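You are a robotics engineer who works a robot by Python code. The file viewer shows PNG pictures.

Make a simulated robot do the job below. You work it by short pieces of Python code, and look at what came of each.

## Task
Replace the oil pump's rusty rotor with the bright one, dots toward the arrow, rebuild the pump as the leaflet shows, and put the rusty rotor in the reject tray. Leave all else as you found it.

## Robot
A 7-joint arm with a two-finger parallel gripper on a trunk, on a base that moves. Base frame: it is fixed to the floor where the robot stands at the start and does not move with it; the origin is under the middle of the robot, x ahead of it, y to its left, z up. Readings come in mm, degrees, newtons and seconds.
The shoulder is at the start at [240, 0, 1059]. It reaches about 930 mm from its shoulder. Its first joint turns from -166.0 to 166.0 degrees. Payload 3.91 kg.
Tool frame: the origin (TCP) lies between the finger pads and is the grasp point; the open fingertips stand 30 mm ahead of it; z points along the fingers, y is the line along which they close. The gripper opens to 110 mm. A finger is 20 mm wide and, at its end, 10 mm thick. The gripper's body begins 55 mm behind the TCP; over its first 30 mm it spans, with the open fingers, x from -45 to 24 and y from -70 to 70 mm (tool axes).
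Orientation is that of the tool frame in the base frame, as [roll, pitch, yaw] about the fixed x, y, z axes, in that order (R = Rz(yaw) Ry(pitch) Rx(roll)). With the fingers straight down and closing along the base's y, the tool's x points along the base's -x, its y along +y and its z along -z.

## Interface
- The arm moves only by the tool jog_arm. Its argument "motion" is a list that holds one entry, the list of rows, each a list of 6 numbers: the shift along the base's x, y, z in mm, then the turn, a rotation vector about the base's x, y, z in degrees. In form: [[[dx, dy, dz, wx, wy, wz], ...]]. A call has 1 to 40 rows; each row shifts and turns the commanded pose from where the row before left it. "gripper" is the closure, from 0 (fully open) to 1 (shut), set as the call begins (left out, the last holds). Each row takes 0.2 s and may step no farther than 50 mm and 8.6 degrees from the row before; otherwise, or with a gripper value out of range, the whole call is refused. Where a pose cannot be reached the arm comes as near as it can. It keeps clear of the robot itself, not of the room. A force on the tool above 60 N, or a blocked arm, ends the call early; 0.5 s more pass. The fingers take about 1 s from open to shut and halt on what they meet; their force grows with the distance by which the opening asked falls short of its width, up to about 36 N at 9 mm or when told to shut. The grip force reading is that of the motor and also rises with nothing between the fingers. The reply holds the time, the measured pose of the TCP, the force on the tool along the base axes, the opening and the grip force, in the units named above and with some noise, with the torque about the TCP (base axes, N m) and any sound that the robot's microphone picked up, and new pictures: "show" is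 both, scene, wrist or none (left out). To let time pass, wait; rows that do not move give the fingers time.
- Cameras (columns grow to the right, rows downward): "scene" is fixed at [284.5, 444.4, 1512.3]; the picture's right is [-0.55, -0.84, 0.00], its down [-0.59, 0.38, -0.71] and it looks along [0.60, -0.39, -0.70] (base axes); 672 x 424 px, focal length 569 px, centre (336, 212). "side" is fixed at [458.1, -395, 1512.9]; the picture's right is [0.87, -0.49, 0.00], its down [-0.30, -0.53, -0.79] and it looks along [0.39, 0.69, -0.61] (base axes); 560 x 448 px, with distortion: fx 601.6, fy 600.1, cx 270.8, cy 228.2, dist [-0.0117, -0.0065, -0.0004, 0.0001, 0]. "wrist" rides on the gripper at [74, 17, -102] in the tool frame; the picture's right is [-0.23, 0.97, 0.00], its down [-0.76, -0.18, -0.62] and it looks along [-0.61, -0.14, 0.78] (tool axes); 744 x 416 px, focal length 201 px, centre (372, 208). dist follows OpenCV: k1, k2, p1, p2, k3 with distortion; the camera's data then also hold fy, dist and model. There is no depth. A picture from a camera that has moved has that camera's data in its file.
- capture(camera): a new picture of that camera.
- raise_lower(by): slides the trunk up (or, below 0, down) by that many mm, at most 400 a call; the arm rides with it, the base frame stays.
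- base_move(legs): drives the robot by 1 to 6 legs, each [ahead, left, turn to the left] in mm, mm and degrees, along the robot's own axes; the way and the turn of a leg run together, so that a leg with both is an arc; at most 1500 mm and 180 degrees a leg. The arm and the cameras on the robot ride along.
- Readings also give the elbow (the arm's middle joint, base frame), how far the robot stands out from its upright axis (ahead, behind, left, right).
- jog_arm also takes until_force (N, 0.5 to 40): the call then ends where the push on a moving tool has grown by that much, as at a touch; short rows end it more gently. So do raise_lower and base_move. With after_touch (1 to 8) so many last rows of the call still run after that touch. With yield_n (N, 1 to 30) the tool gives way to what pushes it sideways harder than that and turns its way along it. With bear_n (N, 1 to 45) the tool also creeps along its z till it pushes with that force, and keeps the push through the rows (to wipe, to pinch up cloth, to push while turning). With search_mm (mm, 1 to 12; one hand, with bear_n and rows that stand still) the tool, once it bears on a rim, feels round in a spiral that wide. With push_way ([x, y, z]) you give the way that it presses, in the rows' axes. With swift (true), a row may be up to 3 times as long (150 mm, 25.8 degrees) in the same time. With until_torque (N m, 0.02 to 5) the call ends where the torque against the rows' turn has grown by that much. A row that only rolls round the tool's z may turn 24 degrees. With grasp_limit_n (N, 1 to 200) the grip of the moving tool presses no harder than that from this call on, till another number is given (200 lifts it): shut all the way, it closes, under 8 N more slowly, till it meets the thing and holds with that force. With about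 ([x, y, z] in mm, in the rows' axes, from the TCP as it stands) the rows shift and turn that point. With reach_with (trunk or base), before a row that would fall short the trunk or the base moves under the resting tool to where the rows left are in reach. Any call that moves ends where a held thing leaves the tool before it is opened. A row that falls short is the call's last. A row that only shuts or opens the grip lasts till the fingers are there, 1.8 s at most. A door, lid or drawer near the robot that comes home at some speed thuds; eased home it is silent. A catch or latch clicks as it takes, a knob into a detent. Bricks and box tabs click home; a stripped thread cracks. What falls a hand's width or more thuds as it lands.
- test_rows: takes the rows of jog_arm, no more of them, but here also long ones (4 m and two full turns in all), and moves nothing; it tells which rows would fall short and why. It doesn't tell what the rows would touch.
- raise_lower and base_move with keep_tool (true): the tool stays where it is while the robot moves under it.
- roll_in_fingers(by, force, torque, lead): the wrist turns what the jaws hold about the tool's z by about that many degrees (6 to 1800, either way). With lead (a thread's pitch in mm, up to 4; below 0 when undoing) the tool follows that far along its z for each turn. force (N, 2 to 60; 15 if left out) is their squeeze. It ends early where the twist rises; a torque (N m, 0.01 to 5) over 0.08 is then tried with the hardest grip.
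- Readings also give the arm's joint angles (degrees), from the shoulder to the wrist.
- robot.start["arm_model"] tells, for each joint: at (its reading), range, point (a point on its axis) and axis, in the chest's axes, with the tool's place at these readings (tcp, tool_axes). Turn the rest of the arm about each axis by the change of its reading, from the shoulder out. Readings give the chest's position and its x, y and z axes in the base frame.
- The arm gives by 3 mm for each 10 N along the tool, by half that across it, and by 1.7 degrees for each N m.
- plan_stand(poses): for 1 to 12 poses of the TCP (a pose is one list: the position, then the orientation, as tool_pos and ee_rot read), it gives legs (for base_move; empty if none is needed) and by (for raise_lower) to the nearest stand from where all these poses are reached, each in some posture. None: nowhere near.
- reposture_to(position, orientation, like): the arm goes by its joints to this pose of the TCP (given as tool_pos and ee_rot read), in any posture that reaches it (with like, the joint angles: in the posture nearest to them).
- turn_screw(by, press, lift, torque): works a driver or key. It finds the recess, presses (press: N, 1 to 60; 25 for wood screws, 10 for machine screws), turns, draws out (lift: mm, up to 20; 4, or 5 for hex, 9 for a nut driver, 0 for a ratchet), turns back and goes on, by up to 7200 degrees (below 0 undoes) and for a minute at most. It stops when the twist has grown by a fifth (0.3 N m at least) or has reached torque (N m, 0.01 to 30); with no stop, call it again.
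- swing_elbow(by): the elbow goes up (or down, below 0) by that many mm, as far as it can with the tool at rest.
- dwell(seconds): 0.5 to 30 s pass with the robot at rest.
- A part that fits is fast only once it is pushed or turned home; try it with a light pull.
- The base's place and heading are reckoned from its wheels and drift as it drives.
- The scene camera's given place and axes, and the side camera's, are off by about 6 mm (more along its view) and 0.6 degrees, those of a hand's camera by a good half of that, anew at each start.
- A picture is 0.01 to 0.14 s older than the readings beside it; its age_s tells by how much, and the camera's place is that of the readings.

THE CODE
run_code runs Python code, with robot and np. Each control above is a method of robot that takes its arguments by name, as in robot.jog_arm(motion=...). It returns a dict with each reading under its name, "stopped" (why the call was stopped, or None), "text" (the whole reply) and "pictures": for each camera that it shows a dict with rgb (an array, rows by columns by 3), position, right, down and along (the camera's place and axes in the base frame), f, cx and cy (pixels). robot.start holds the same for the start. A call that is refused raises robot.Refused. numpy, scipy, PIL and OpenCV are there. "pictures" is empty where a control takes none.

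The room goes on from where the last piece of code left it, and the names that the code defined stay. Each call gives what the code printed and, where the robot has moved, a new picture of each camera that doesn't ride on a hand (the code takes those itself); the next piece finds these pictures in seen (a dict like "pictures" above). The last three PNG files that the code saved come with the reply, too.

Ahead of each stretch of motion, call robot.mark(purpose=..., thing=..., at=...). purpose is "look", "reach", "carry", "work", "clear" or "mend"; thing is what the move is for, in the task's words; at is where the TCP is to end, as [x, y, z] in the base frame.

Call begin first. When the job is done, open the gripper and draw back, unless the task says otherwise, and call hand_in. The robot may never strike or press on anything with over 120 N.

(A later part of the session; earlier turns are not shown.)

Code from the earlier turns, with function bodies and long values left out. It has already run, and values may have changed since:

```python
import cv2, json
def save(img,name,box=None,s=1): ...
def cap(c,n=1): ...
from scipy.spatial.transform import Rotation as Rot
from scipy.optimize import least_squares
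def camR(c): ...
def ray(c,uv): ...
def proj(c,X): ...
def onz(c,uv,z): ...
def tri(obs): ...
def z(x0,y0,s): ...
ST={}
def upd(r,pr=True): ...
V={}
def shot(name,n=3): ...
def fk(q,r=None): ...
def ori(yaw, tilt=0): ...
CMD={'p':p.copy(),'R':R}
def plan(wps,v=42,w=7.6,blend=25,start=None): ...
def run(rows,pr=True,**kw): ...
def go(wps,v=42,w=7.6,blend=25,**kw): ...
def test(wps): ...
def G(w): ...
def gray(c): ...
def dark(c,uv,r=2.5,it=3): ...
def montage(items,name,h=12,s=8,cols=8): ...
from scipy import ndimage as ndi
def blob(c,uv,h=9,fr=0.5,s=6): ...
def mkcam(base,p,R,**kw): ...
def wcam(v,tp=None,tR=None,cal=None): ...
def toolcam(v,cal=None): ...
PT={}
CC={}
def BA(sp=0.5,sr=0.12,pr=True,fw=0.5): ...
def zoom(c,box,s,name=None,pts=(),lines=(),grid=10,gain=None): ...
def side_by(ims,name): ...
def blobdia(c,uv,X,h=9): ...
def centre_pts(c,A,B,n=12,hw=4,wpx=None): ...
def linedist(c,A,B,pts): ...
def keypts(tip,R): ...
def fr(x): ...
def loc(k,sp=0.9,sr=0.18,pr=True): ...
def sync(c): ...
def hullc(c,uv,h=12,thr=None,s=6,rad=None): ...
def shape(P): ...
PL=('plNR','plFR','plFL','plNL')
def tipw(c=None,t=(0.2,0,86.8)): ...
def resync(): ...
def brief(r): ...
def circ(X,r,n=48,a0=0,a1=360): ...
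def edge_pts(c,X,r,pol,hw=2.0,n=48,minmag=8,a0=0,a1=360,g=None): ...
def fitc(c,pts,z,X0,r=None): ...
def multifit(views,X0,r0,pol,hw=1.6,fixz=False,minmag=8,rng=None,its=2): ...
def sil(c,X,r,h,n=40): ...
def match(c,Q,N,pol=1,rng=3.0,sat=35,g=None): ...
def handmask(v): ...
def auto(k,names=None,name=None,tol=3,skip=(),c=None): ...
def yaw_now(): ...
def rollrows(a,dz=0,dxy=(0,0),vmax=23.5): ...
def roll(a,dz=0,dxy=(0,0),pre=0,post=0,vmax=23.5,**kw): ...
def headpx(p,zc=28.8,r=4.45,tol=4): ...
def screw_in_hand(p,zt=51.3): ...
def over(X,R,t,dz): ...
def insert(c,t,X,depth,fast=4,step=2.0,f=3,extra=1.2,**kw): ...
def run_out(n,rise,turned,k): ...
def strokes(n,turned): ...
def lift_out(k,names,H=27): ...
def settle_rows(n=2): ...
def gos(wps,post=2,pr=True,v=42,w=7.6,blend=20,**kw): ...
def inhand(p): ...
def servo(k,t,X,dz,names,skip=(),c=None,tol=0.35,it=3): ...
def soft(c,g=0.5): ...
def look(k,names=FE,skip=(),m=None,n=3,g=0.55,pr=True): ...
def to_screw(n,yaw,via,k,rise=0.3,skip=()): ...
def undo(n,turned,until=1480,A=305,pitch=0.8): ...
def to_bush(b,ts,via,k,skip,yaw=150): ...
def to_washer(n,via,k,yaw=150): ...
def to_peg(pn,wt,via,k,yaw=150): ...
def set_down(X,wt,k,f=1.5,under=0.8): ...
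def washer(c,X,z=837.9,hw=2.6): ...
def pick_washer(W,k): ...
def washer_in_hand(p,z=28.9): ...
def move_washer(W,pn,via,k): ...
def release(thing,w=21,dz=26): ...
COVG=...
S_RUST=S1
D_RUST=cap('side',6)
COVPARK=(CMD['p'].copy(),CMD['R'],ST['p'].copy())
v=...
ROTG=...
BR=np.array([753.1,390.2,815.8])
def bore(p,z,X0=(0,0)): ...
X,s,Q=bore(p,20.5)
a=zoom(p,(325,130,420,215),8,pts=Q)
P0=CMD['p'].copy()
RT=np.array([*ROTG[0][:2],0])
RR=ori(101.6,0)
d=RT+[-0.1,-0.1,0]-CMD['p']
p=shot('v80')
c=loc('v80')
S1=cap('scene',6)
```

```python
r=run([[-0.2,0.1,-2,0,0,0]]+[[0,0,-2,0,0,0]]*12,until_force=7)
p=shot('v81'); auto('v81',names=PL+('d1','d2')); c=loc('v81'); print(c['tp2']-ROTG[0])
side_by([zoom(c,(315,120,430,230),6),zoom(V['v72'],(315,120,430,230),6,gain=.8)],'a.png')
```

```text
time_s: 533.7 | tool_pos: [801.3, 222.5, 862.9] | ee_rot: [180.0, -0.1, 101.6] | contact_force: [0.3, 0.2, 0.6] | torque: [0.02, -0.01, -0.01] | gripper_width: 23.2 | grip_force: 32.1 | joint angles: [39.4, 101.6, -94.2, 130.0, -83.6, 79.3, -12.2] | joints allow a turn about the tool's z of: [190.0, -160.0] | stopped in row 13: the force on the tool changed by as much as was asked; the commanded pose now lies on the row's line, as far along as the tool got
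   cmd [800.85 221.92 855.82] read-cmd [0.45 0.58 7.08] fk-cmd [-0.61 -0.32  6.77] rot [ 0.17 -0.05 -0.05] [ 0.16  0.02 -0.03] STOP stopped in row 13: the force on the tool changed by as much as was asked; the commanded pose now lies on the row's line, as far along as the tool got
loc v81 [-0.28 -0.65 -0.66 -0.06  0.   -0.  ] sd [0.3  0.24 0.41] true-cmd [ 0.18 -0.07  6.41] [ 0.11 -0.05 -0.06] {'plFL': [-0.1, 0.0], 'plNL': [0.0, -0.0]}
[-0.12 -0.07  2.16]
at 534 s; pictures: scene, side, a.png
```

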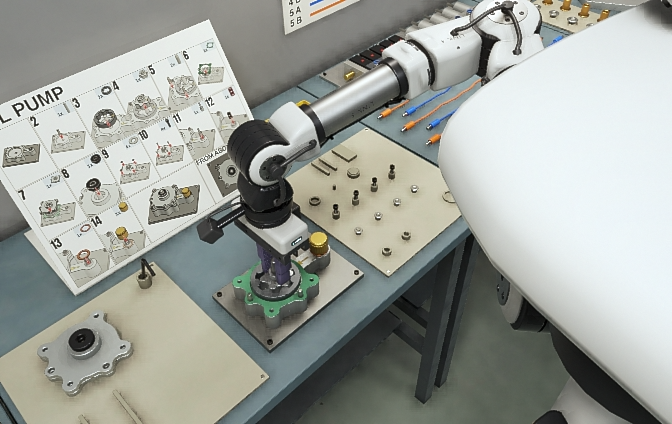

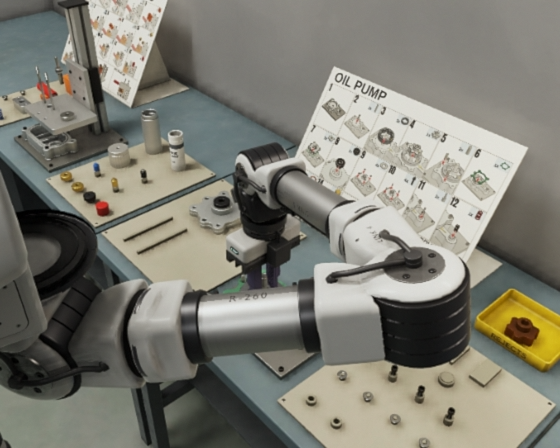

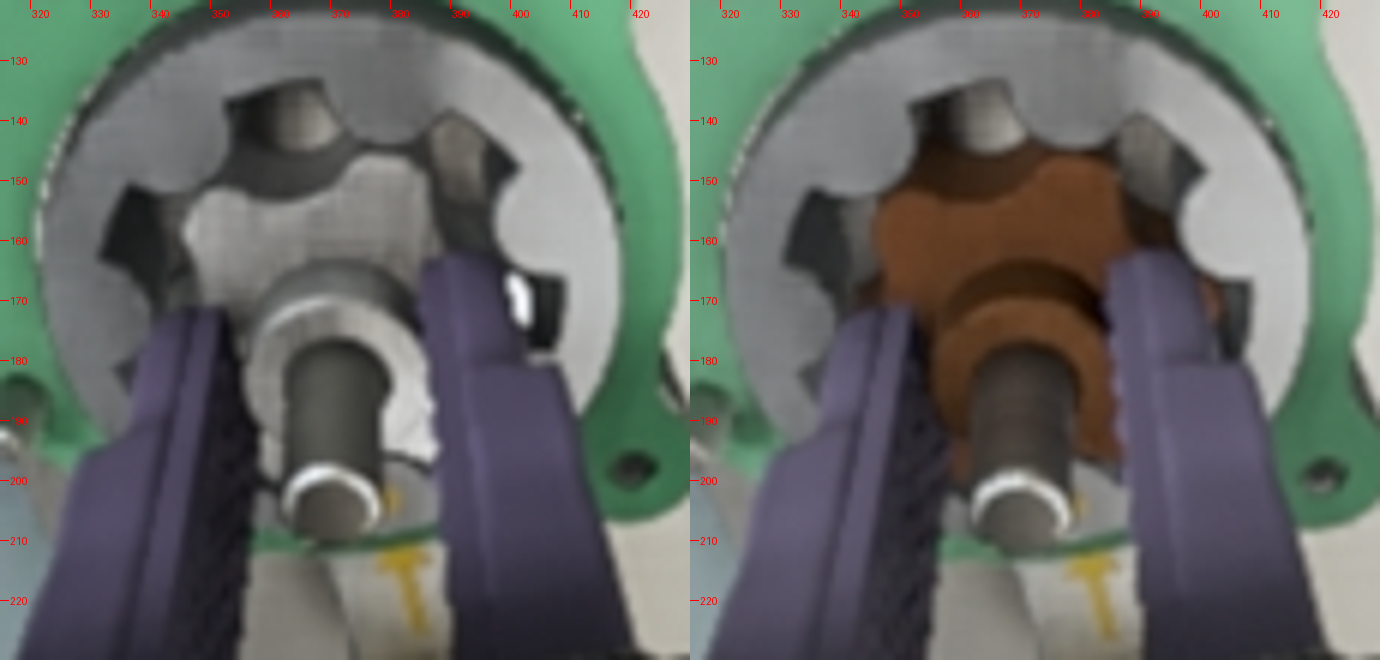

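```python
CMD['p'][2]=c['tp2'][2]
r=run([[0,0,-1.2,0,0,0],[0,0,-1.2,0,0,0],[0,0,0,0,0,0]],pr=False); brief(r)
robot.mark(purpose='clear',thing='bright rotor',at=[801,222,905])
run([[0,0,0,0,0,0]],gripper=G(36),pr=False)
p=shot('v82'); auto('v82',names=PL); c=loc('v82'); soft(c,.6); a=zoom(p,(315,120,430,230),6)
robot.mark(purpose='reach',thing='cover, by its boss',at=[859,503,835])
P0=CMD['p'].copy(); CPK=np.array([*COVPARK[0][:2],0])+[-1.0,0,0]
go([(P0+[0,0,52],None),([800,390,915],ori(130,0)),(CPK+[0,0,885],ori(150,0)),(CPK+[0,0,860],ori(150,0))],blend=22,pr=False,gripper=G(56)); brief(ST['r'])
p=shot('v83'); side_by([a,zoom(p,(315,110,430,220),6)],'a.png')
S1=cap('scene',8); S_BR=S1; side_by([zoom(S1,(240,240,325,310),9),zoom(S_RUST,(240,240,325,310),9)],'b.png')
```

```text
534.3 [801.0, 222.3, 862.9] [-179.9, -0.1, 101.7] F [0.0, 0.9, 5.7] T [0.07, -0.07, -0.01] w 23.2 None []
loc v82 [-0.16 -0.64 -0.71 -0.06 -0.01 -0.09] sd [0.3  0.24 0.41] true-cmd [-0.11 -0.26  2.35] [ 0.09  0.04 -0.04] {'plFL': [-0.0, 0.1], 'plNL': [0.0, -0.1]}
538.2 [859.0, 504.1, 857.6] [179.8, -0.3, 149.8] F [-0.1, -0.4, -0.5] T [0.01, -0.01, -0.03] w 56.6 None []
at 538 s; pictures: scene, side, a.png, b.png
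```

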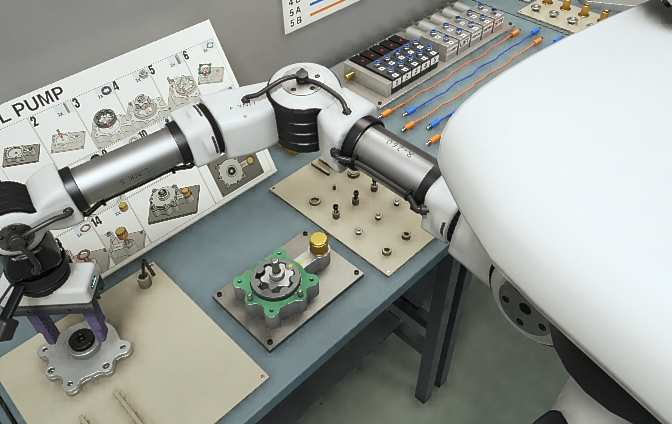

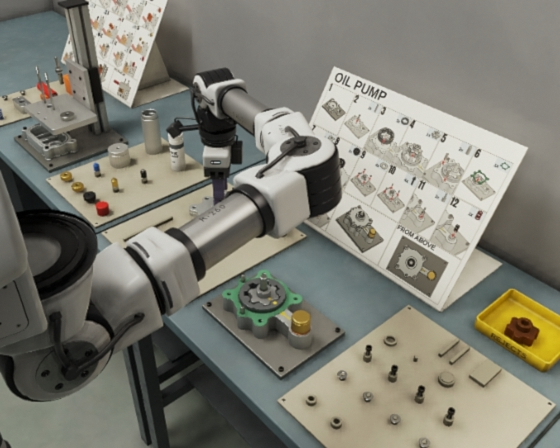

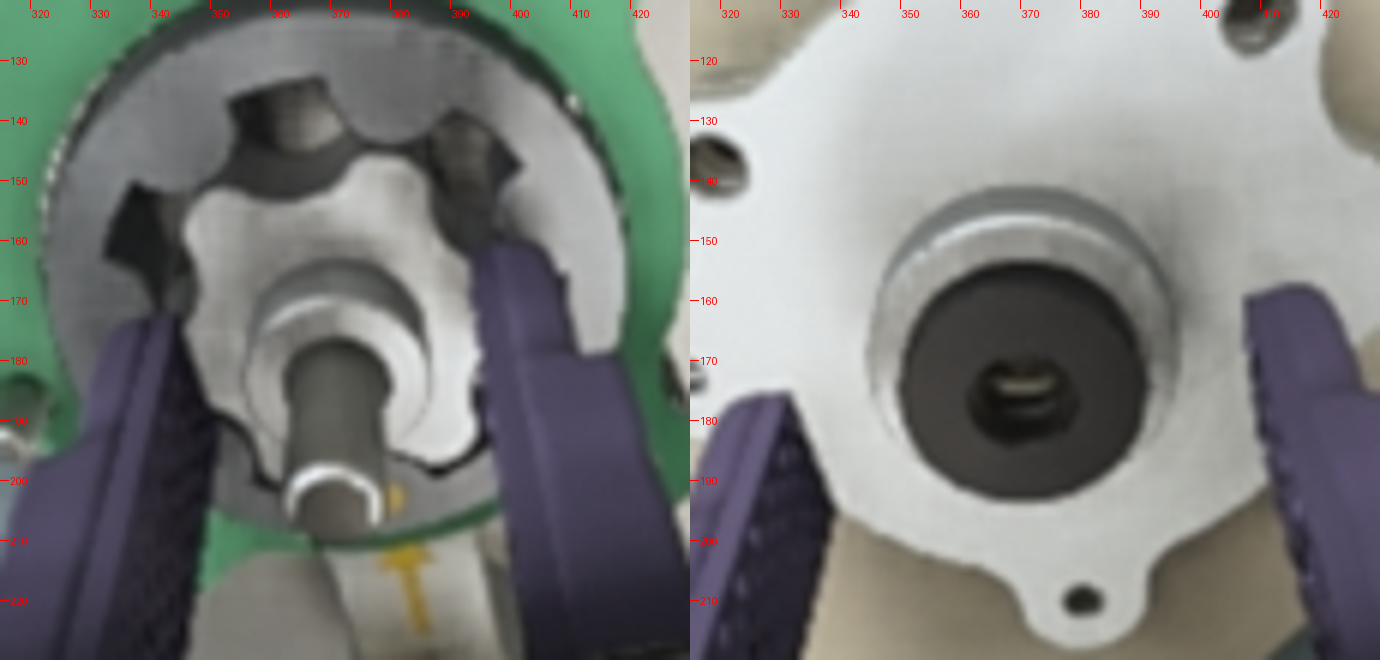

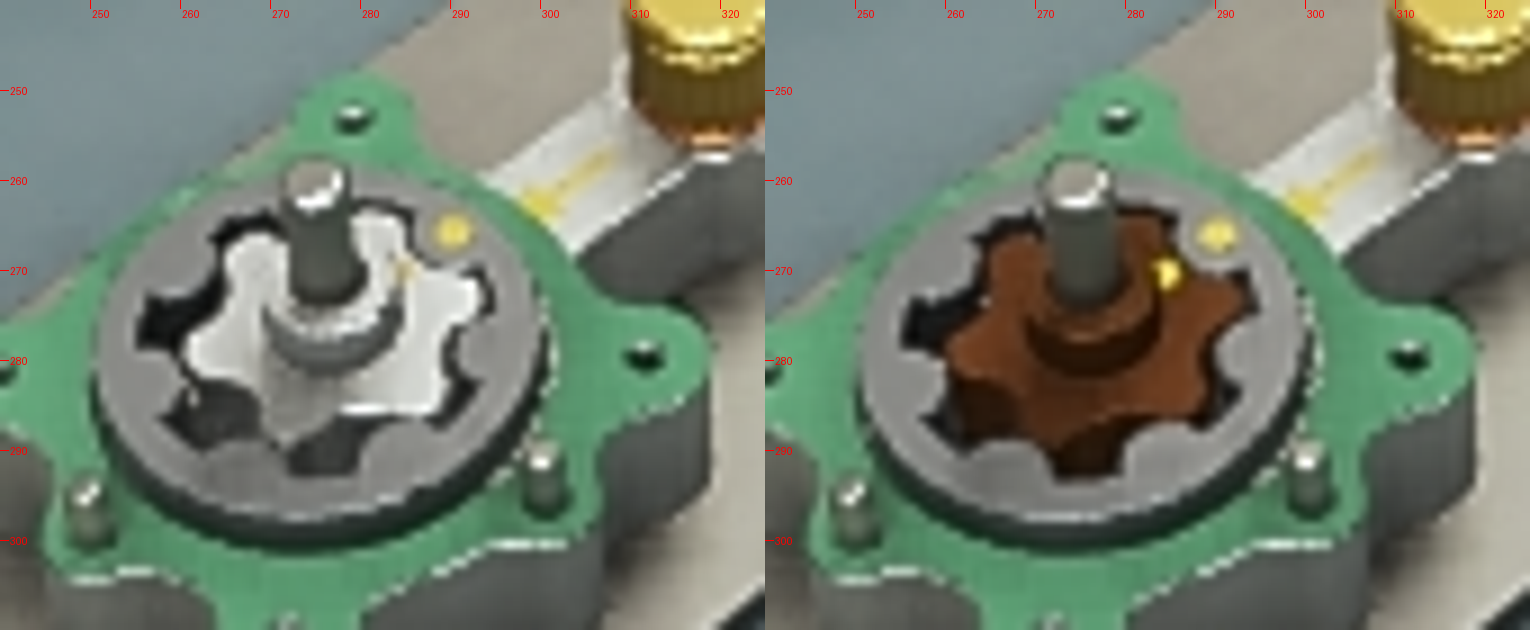

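```python
import matplotlib; matplotlib.use('Agg'); import matplotlib.pyplot as plt
fig,ax=plt.subplots(2,1,figsize=(15,9))
v=np.arange(128,216,.1)
for k,u in (('v71',369.8),('v72',370.3),('v81',370.5),('v82',370.6)):
    g=gray(V[k]); pr=np.mean([ndi.map_coordinates(g,[v-.5,np.full(len(v),u+du-.5)],order=3) for du in(-1,0,1)],0); ax[0].plot(v,pr,label=k)
    d=np.gradient(ndi.gaussian_filter1d(pr,3)); 
    def pk(a,b,sg): m=(v>a)&(v<b); return v[m][np.argmax(sg*d[m])]
    print(k,'hub foot',pk(160,166,-1),'hub top',pk(167,172,1),'bore',pk(174,180,-1),'shaft ring',pk(195,201,1),'ring in',pk(199,204,-1))
ax[0].legend(); ax[0].grid()
D_BR=cap('side',8)
ax[1].imshow(np.hstack([np.asarray(zoom(D_BR,(235,270,295,320),10,gain=.7)),np.asarray(zoom(D_RUST,(235,270,295,320),10,gain=.7))])); plt.tight_layout(); plt.savefig('a.png')
```

```text
Traceback (most recent call last):
  File "code101", line 2, in <module>
    import matplotlib; matplotlib.use('Agg'); import matplotlib.pyplot as plt
    ^^^^^^^^^^^^^^^^^
ModuleNotFoundError: No module named 'matplotlib'
at 538 s; pictures: none, as the robot has not moved
```

```python
v=np.arange(128,216,.05)
for k,u in (('v71',369.8),('v72',370.3),('v81',370.5),('v82',370.6)):
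    g=gray(V[k]); pr=np.mean([ndi.map_coordinates(g,[v-.5,np.full(len(v),u+du-.5)],order=3) for du in(-1,0,1)],0)
    d=np.gradient(ndi.gaussian_filter1d(pr,6))
    def pk(a,b,sg): m=(v>a)&(v<b); return round(v[m][np.argmax(sg*d[m])],2)
    print(k,'hub foot',pk(160,166,-1),'hub top',pk(167,172,1),'bore',pk(174,180,-1),'shaft ring',pk(195,201,1),'ring in',pk(199,204,-1))
D_BR=cap('side',8)
side_by([zoom(D_BR,(235,270,295,320),12,gain=.7),zoom(D_RUST,(235,270,295,320),12,gain=.7)],'a.png')
side_by([zoom(V['v82'],(335,128,405,172),11,gain=.8),zoom(V['v71'],(335,128,405,172),11,gain=.6)],'b.png')
```

```text
v71 hub foot 163.25 hub top 169.9 bore 176.95 shaft ring 199.55 ring in 201.5
v72 hub foot 163.1 hub top 169.8 bore 176.6 shaft ring 198.75 ring in 201.35
v81 hub foot 162.95 hub top 169.1 bore 176.2 shaft ring 197.65 ring in 199.9
v82 hub foot 162.95 hub top 169.2 bore 176.1 shaft ring 197.6 ring in 199.7
at 538 s; pictures: a.png, b.png
```

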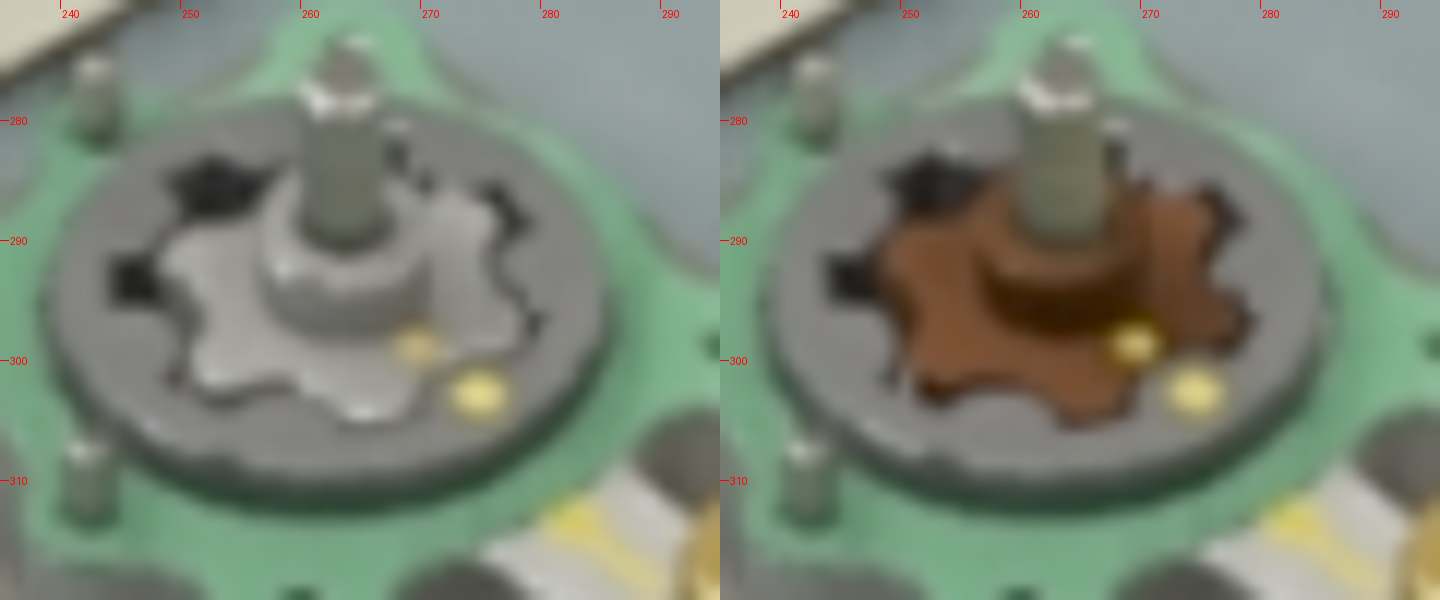

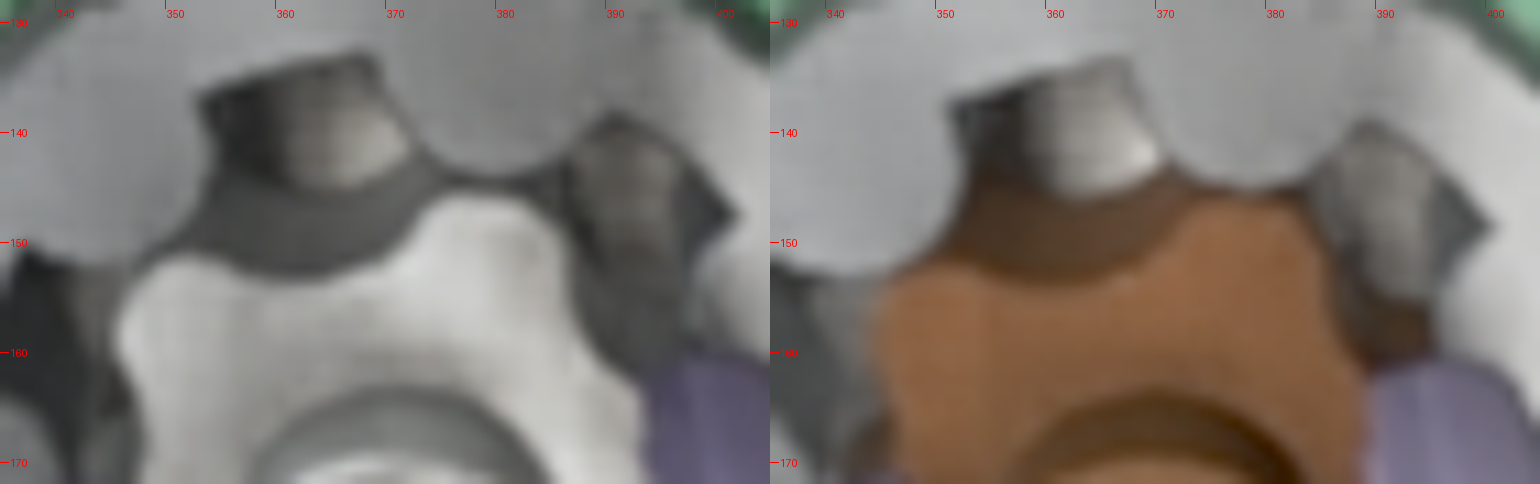

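```python
from PIL import Image
p=shot('v84')
ims=[V[k]['rgb'] for k in ('v66','v67','v68','v84')]
Image.fromarray(np.vstack([np.hstack(ims[:2]),np.hstack(ims[2:])])).save('a.png')
s=cap('scene',2); d=cap('side',2)
Image.fromarray(s['rgb']).resize((1344,848),Image.LANCZOS).save('b.png')
Image.fromarray(d['rgb']).resize((1120,896),Image.LANCZOS).save('c.png')
for k in ('v66','v67','v68','v84'): print(k,V[k]['tp'],V[k]['w'], CC[k]['tp2'] if k in CC else None)
```

```text
v66 [801.8 222.  870.1] 42.7 [800.84 222.14 870.83]
v67 [800.9 223.8 925. ] 42.7 [800.85 222.31 925.68]
v68 [859.1 502.5 836. ] 42.7 None
v84 [859.  504.1 857.6] 56.6 None
at 538 s; pictures: a.png, b.png, c.png
```

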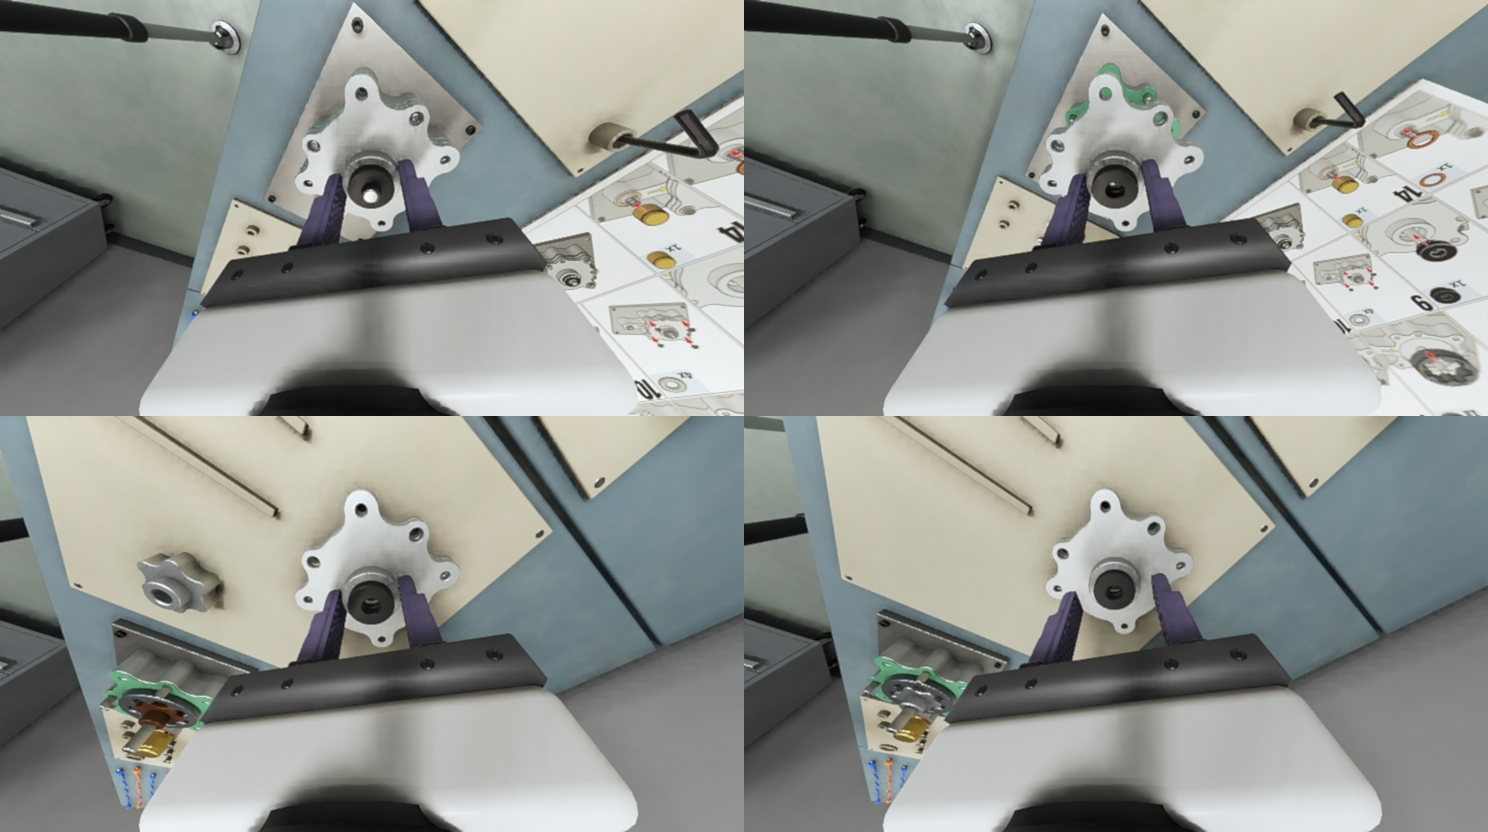

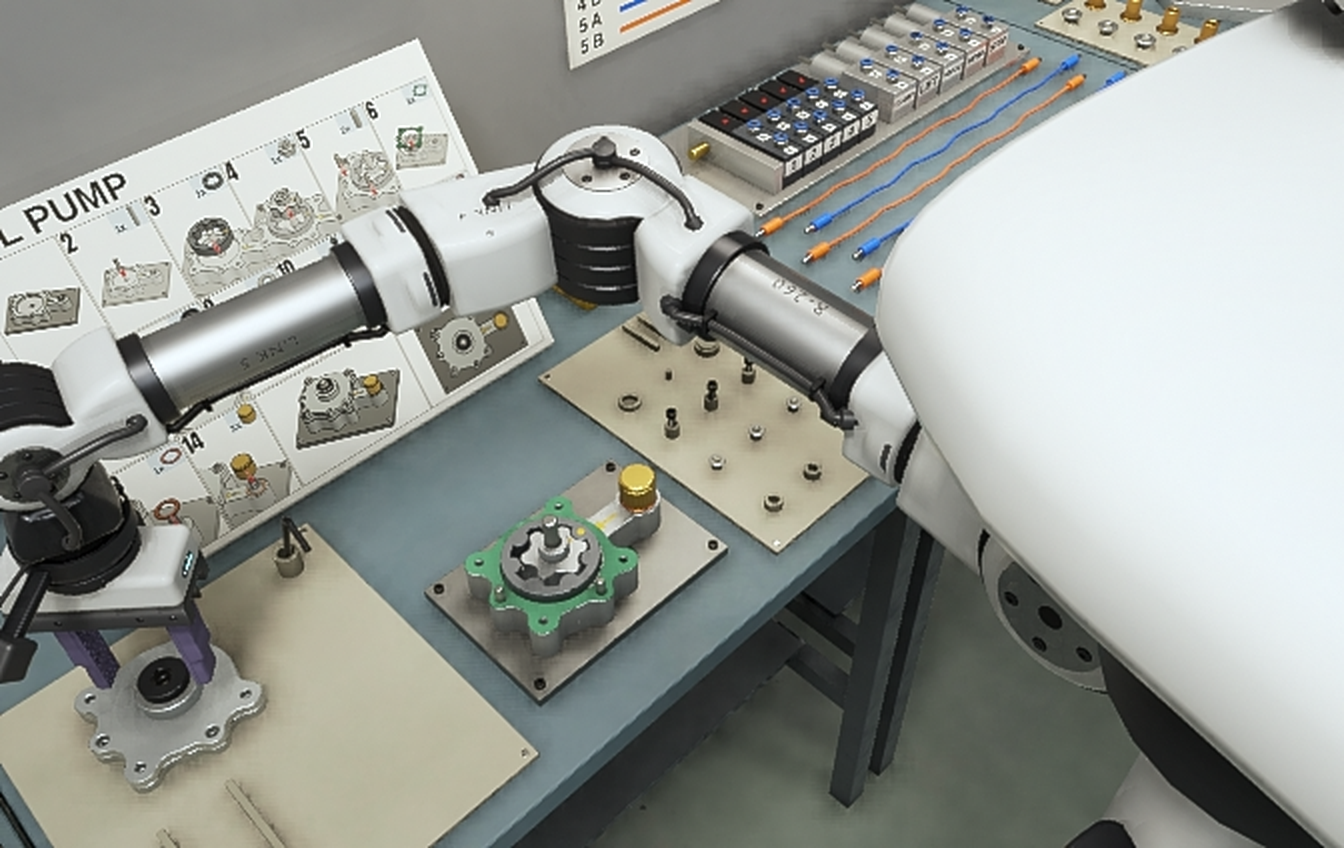

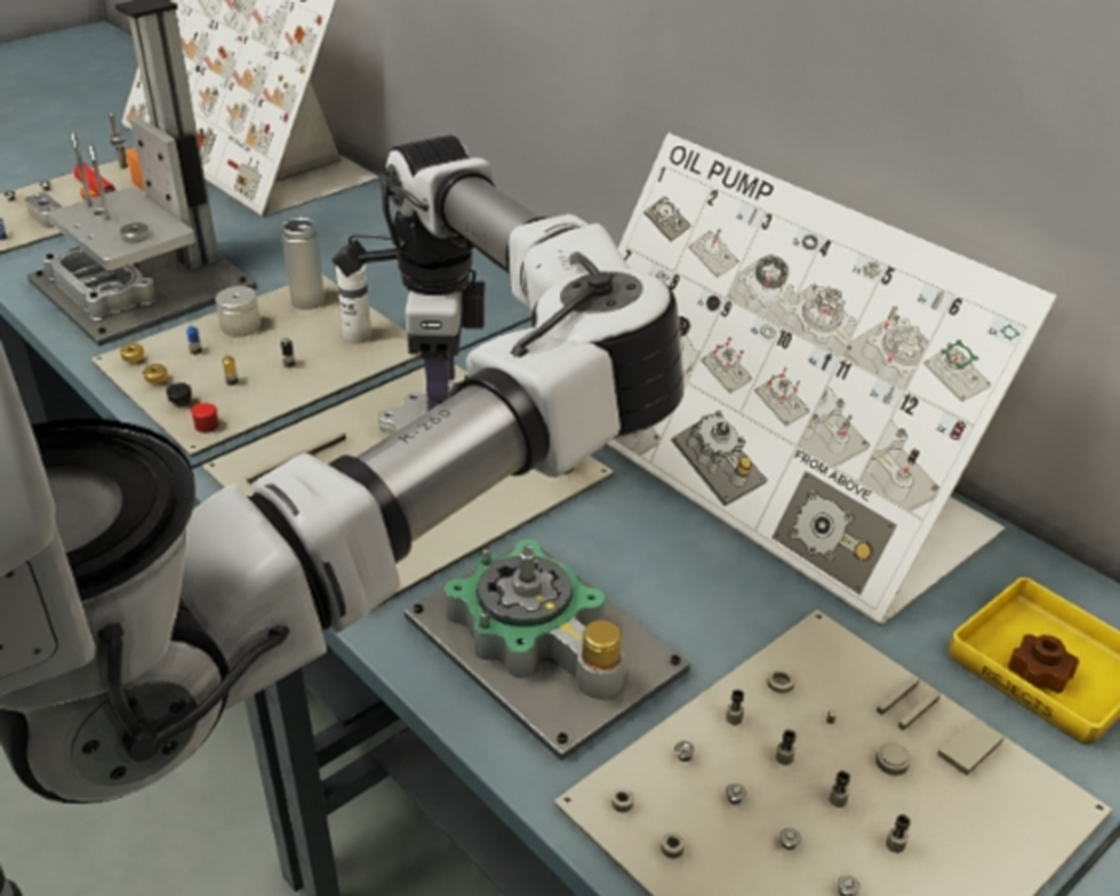

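```python
def rect(v,zt,half=70,s=4,cen=(0,0)):
    c=toolcam(v); a=np.arange(-half,half,1/s)+.5/s; X,Y=np.meshgrid(a+cen[0],a+cen[1],indexing='ij')
    uv=proj(c,np.c_[X.ravel(),Y.ravel(),np.full(X.size,zt)]).astype(np.float32)-.5
    return cv2.remap(v['rgb'],uv[:,0].reshape(X.shape),uv[:,1].reshape(X.shape),cv2.INTER_CUBIC)
CH={n:COVG[1].inv().apply(np.r_[xy,836.7]-COVG[0]) for n,xy in dict(sA=PT['sA'][:2],sB=PT['sB'][:2],sC=PT['sC'][:2],sD=PT['sD'][:2],dw1=(754.3,208.3),dw2=(790.4,272.9)).items()}
print(CH)
def holes(v,dz=0,d0=(0,0),name=None,r=3.6):
    c=toolcam(v); out={}; it=[]
    for n,X in CH.items():
        X=X+[d0[0],d0[1],dz]; x=np.r_[X[:2],r]
        for _ in range(3):
            E=edge_pts(c,np.r_[x[:2],X[2]],x[2],1,hw=2.0)
            x,e=fitc(c,E,X[2],np.r_[x[:2],X[2]])
        out[n]=np.r_[x,e]; it.append((v,proj(c,np.r_[x[:2],X[2]])[0],n,E))
    if name: montage(it,name,h=14,s=7,cols=6)
    return out
for k,dz in (('v66',0),('v67',0),('v68',0),('v84',22.3)):
    o=holes(V[k],dz,name=k+'h.png'); print(k,{n:np.r_[o[n][:2]-CH[n][:2],o[n][2:]].round(2).tolist() for n in o})
```

```text
{'sA': array([57.22,  6.93, 34.19]), 'sB': array([ 0.49, 57.47, 34.11]), 'sC': array([-52.79,  -2.36,  34.07]), 'sD': array([  3.95, -52.87,  34.15]), 'dw1': array([ 33.32, -35.27,  34.18]), 'dw2': array([34.41, 38.72, 34.16])}
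v66 {'sA': [-0.27, 0.01, 3.73, 0.08], 'sB': [0.24, -0.23, 3.45, 0.23], 'sC': [0.09, 0.35, 3.26, 0.1], 'sD': [0.24, 0.82, 3.36, 0.14], 'dw1': [-0.66, 0.1, 4.66, 0.15], 'dw2': [0.5, 0.07, 4.66, 0.15]}
v67 {'sA': [-0.12, 0.05, 3.87, 0.1], 'sB': [0.26, -0.24, 3.42, 0.24], 'sC': [-0.01, 0.37, 3.25, 0.04], 'sD': [0.21, 0.78, 3.42, 0.15], 'dw1': [-0.73, 0.07, 4.73, 0.14], 'dw2': [0.49, -0.02, 4.73, 0.16]}
v68 {'sA': [-0.36, -0.17, 3.73, 0.04], 'sB': [0.62, -0.25, 3.52, 0.23], 'sC': [-0.06, 0.51, 3.53, 0.04], 'sD': [0.06, 0.51, 3.36, 0.12], 'dw1': [-0.85, -0.17, 4.56, 0.13], 'dw2': [0.51, -0.04, 4.54, 0.19]}
v84 {'sA': [-1.48, -1.51, 3.56, 0.04], 'sB': [-0.7, -1.4, 3.47, 0.17], 'sC': [-1.75, -0.5, 3.34, 0.07], 'sD': [-1.74, -0.84, 3.45, 0.18], 'dw1': [-2.4, -1.75, 4.56, 0.05], 'dw2': [-0.77, -1.33, 4.58, 0.17]}
at 538 s; pictures: v67h.png, v68h.png, v84h.png
```

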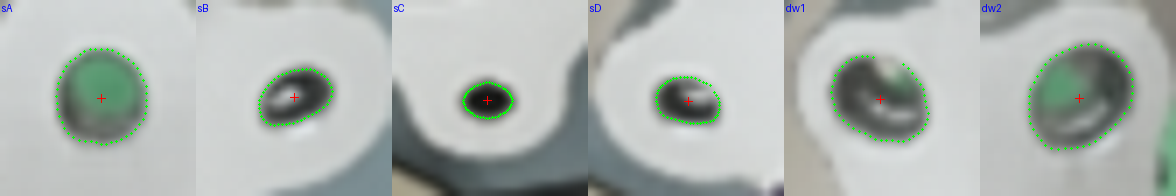

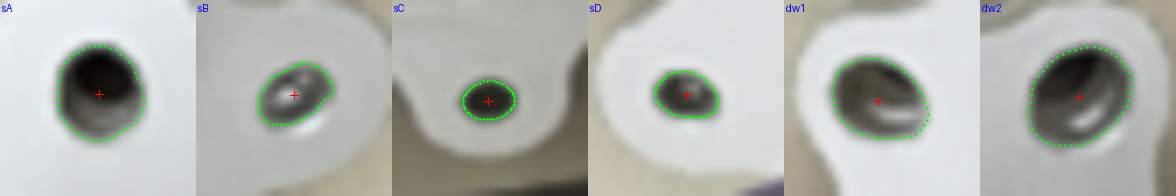

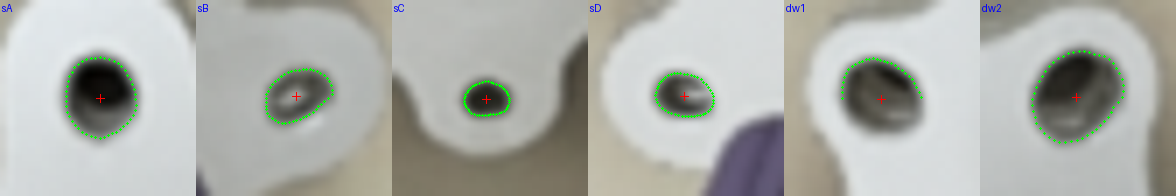

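```python
o66=holes(V['v66']); o67=holes(V['v67'])
CHm={n:np.r_[(o66[n][:2]+o67[n][:2])/2,CH[n][2]] for n in CH}
def cover_pose(v,dz=0,d0=(0,0),tilt=False,name=None):
    o=holes(v,dz,d0,name=name); c=toolcam(v)
    uv={n:proj(c,np.r_[o[n][:2],CH[n][2]+dz])[0] for n in o}
    def f(x):
        R=Rot.from_rotvec([x[4],x[5],x[3]],degrees=True)
        return np.r_[np.concatenate([proj(c,R.apply(CHm[n]-[0,0,34])+[0,0,34]+x[:3])[0]-uv[n] for n in o]),x[4:]*(0.1 if tilt else 30)]
    s=least_squares(f,[d0[0],d0[1],dz,0,0,0],loss='soft_l1',f_scale=.3)
    return s.x,np.abs(s.fun[:-2]).mean()
for k,dz in (('v66',0),('v67',0),('v68',0),('v84',22.3)):
    print(k,cover_pose(V[k],dz),cover_pose(V[k],dz,tilt=True))
```

```text
v66 (array([-0.02,  0.  ,  0.04,  0.01, -0.  ,  0.  ]), np.float64(0.0340599016027916)) (array([-0.01,  0.  ,  0.03,  0.01, -0.02,  0.06]), np.float64(0.030142055372191834))
v67 (array([ 0.02, -0.  , -0.04, -0.01,  0.  , -0.  ]), np.float64(0.03407506710135877)) (array([ 0.01, -0.  , -0.03, -0.01,  0.02, -0.06]), np.float64(0.030162441545199908))
v68 (array([-0.02, -0.04, -0.13, -0.17,  0.  ,  0.  ]), np.float64(0.10822446318199279)) (array([ 0.01, -0.02, -0.15, -0.12,  0.26,  0.2 ]), np.float64(0.09889804596199525))
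v84 (array([-1.23, -1.22, 21.58, -0.4 ,  0.  ,  0.  ]), np.float64(0.10181549723064502)) (array([-1.23, -1.19, 21.6 , -0.33,  0.41,  0.15]), np.float64(0.06663620863608107))
at 538 s; pictures: none, as the robot has not moved
```

```python
x,_=cover_pose(V['v84'],22.3)
d=CMD['R'].apply(x[:3]); print(d)
CMD['p'][2]=857.6
tgt=CMD['p']+d*[0.8,0.8,1]
robot.mark(purpose='reach',thing='pump cover',at=[float(a) for a in tgt])
r=go([(tgt,ori(150.3,0))],v=12)
p=shot('v85'); print(cover_pose(p,0,(0,0)))
```

```text
[  0.46  -1.67 -21.58]
time_s: 539.3 | tool_pos: [860.2, 502.4, 836.0] | ee_rot: [179.7, -0.2, 150.2] | contact_force: [-0.1, 0.0, -0.5] | torque: [0.02, -0.01, 0.04] | gripper_width: 56.6 | grip_force: 0.0 | joint angles: [-7.2, 94.5, -97.7, 82.8, -84.5, 82.6, -60.9] | joints allow a turn about the tool's z of: [250.0, -110.0]
   cmd [859.37 501.66 836.02] read-cmd [ 0.83  0.74 -0.02] fk-cmd [0.18 0.43 2.06] rot [ 0.36  0.02 -0.1 ] [ 0.36  0.03 -0.19] STOP None
(array([0.21, 0.07, 1.48, 0.  , 0.  , 0.  ]), np.float64(0.11955747013038831))
at 539 s; pictures: scene, side
```

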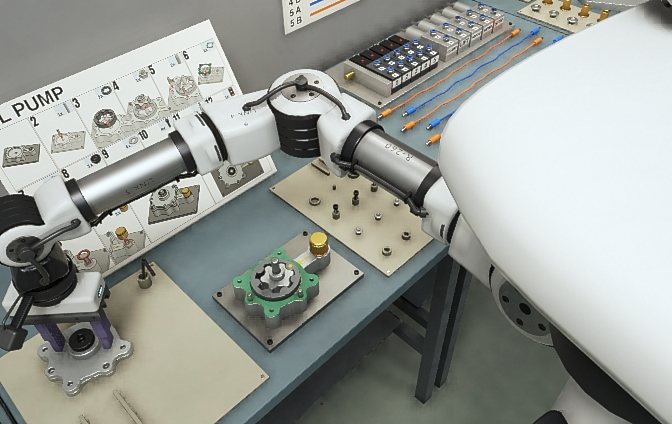

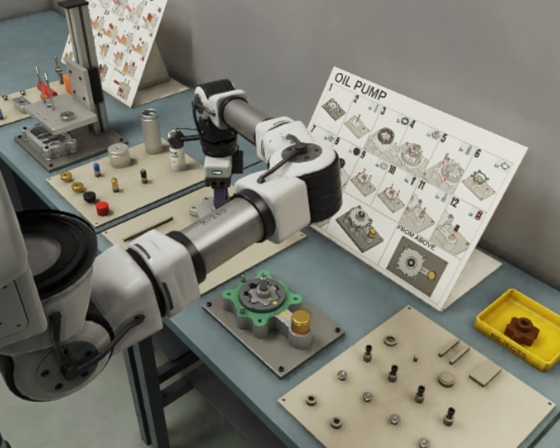

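```python
r=run([[0,0,-1.5,0,0,0]]+[[0]*6]*2,gripper=1.0,grasp_limit_n=200)
p=shot('v86'); print(cover_pose(p,0,(0,0),tilt=True))
```

```text
time_s: 540.6 | tool_pos: [859.0, 502.2, 835.3] | ee_rot: [179.7, -0.2, 150.2] | contact_force: [0.5, -0.3, 0.9] | mean force: [0.09, 0.19, 0.12] | torque: [-0.19, 0.08, 0.0] | gripper_width: 42.7 | grip_force: 35.3 | joint angles: [-7.2, 94.4, -97.8, 83.0, -84.6, 82.5, -60.8] | joints allow a turn about the tool's z of: [230.0, -110.0]
   cmd [859.37 501.66 834.52] read-cmd [-0.37  0.54  0.78] fk-cmd [-1.09  0.35  1.98] rot [ 0.36  0.02 -0.1 ] [ 0.32  0.04 -0.09] STOP None
(array([ 0.13, -0.1 , -0.38, -0.1 ,  0.44, -0.01]), np.float64(0.06545892744558064))
at 541 s; pictures: scene, side
```

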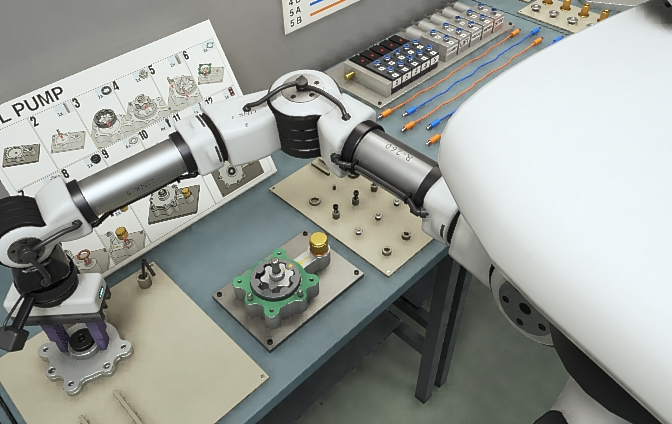

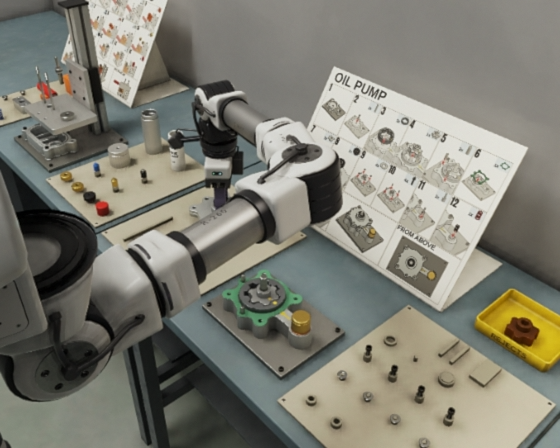

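```python
robot.mark(purpose='carry',thing='pump cover',at=[800.8,222.2,870.5])
R=ori(149.9,0)
r=go([([859,501.5,870],None),([840,470,942],R),([800.8,260,942],R),([800.8,222.2,932],R),([800.8,222.2,912],R)],blend=22,v=40)
c=look('v87',names=PL+('d1','d2'),m='m.png',g=0.6)
print(c['tp2'],c['tR2'].as_euler('xyz',degrees=True)); print(cover_pose(V['v87'],0,(0,0),tilt=True))
save(V['v87']['rgb'],'a.png',s=2)
```

```text
time_s: 543.5 | tool_pos: [801.7, 221.4, 912.0] | ee_rot: [-179.9, -0.1, 149.8] | contact_force: [-0.7, 0.3, -2.2] | torque: [0.01, 0.0, 0.01] | gripper_width: 42.7 | grip_force: 35.6 | joint angles: [40.4, 100.8, -85.3, 129.3, -78.6, 86.8, -61.0] | joints allow a turn about the tool's z of: [240.0, -110.0]
   cmd [800.8 222.2 912. ] read-cmd [ 0.9 -0.8  0. ] fk-cmd [-0.92 -1.19  0.21] rot [-0.04  0.14 -0.1 ] [-0.03  0.09 -0.02] STOP None
loc v87 [-0.8  -0.4  -0.32  0.09 -0.01  0.01] sd [0.36 0.29 0.34] true-cmd [ 0.1  -1.2  -0.32] [ 0.05  0.13 -0.09] {'plNR': [-0.0, 0.0], 'plFR': [-0.2, 0.3], 'plFL': [-0.2, 0.0], 'plNL': [0.0, -0.1], 'd1': [0.1, -0.0], 'd2': [0.1, -0.1]}
[800.9  221.   911.68] [-179.98   -0.14  149.81]
(array([ 0.14, -0.03, -0.37, -0.19,  0.3 , -0.21]), np.float64(0.0407219308035387))
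at 543 s; pictures: scene, side, m.png, a.png
```

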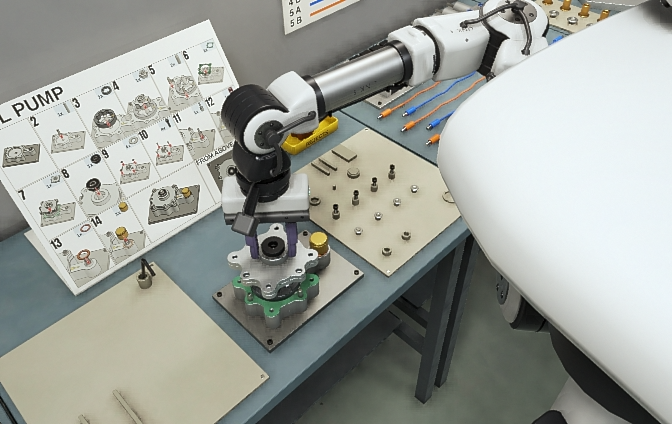

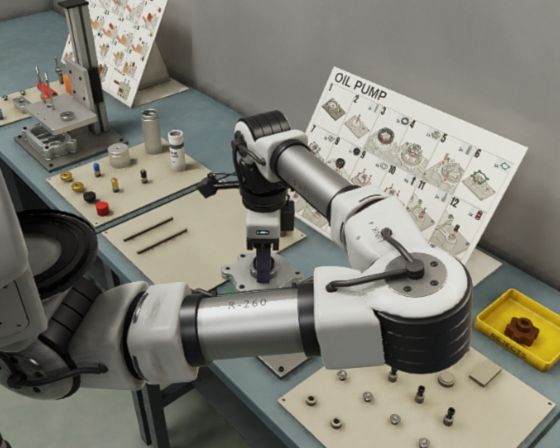

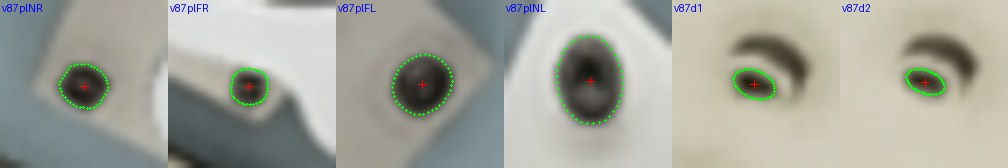

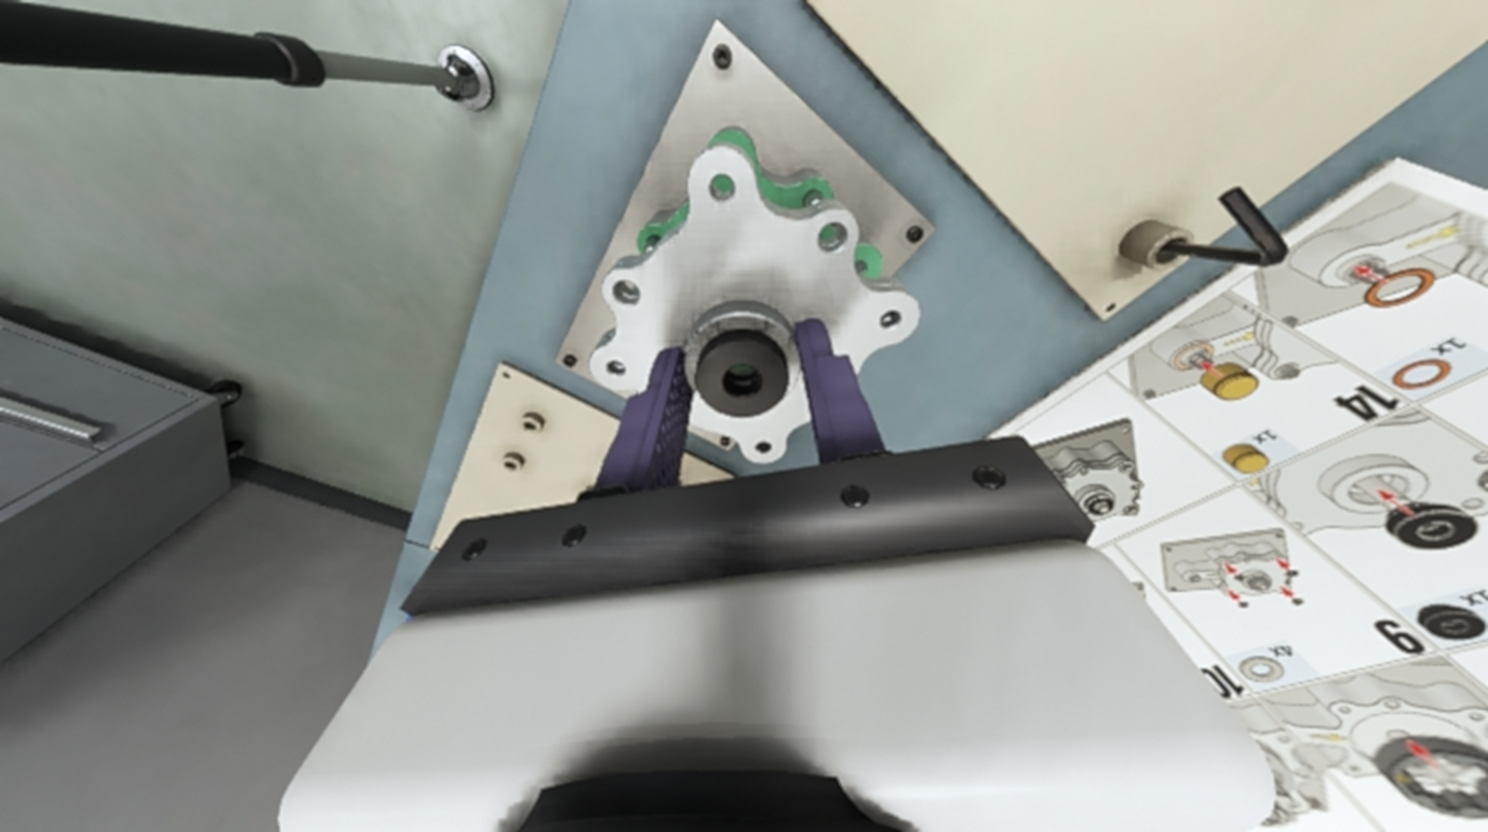

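```python
d=np.array([800.9,222.2])-CMD['p'][:2]+[0,0.25]
rows=[[d[0],d[1],-2,0,0,0]]+[[0,0,-3,0,0,0]]*8
r=run(rows,until_force=4)
c=look('v88',names=PL+('d1','d2'),m='m.png',g=0.6)
print(c['tp2'],c['tR2'].as_euler('xyz',degrees=True)); print(cover_pose(V['v88'],0,(0,0),tilt=True))
zoom(V['v88'],(250,0,500,250),4,'a.png')
```

```text
time_s: 545.8 | tool_pos: [801.4, 222.2, 885.3] | ee_rot: [-179.9, -0.1, 149.7] | contact_force: [0.3, 0.0, -3.2] | torque: [0.0, 0.03, -0.04] | gripper_width: 42.7 | grip_force: 35.9 | joint angles: [39.8, 99.2, -88.9, 129.6, -82.1, 84.9, -60.4] | joints allow a turn about the tool's z of: [240.0, -110.0]
   cmd [800.9  222.45 885.81] read-cmd [ 0.5  -0.25 -0.51] fk-cmd [-0.13  0.29  0.96] rot [-0.07  0.06 -0.14] [ 0.06  0.03 -0.06] STOP None
loc v88 [ 0.02  0.54  1.    0.07 -0.05  0.08] sd [0.29 0.23 0.3 ] true-cmd [0.52 0.29 0.49] [ 0.    0.01 -0.06] {'plNR': [0.0, 0.1], 'plFR': [-0.1, 0.1], 'plFL': [-0.1, 0.1], 'plNL': [0.0, -0.2], 'd1': [0.1, 0.1], 'd2': [0.0, -0.1]}
[801.42 222.74 886.3 ] [-179.99   -0.1   149.78]
(array([ 0.17, -0.04, -0.49, -0.25,  0.15, -0.03]), np.float64(0.08119215977723353))
at 546 s; pictures: scene, side, m.png, a.png
```

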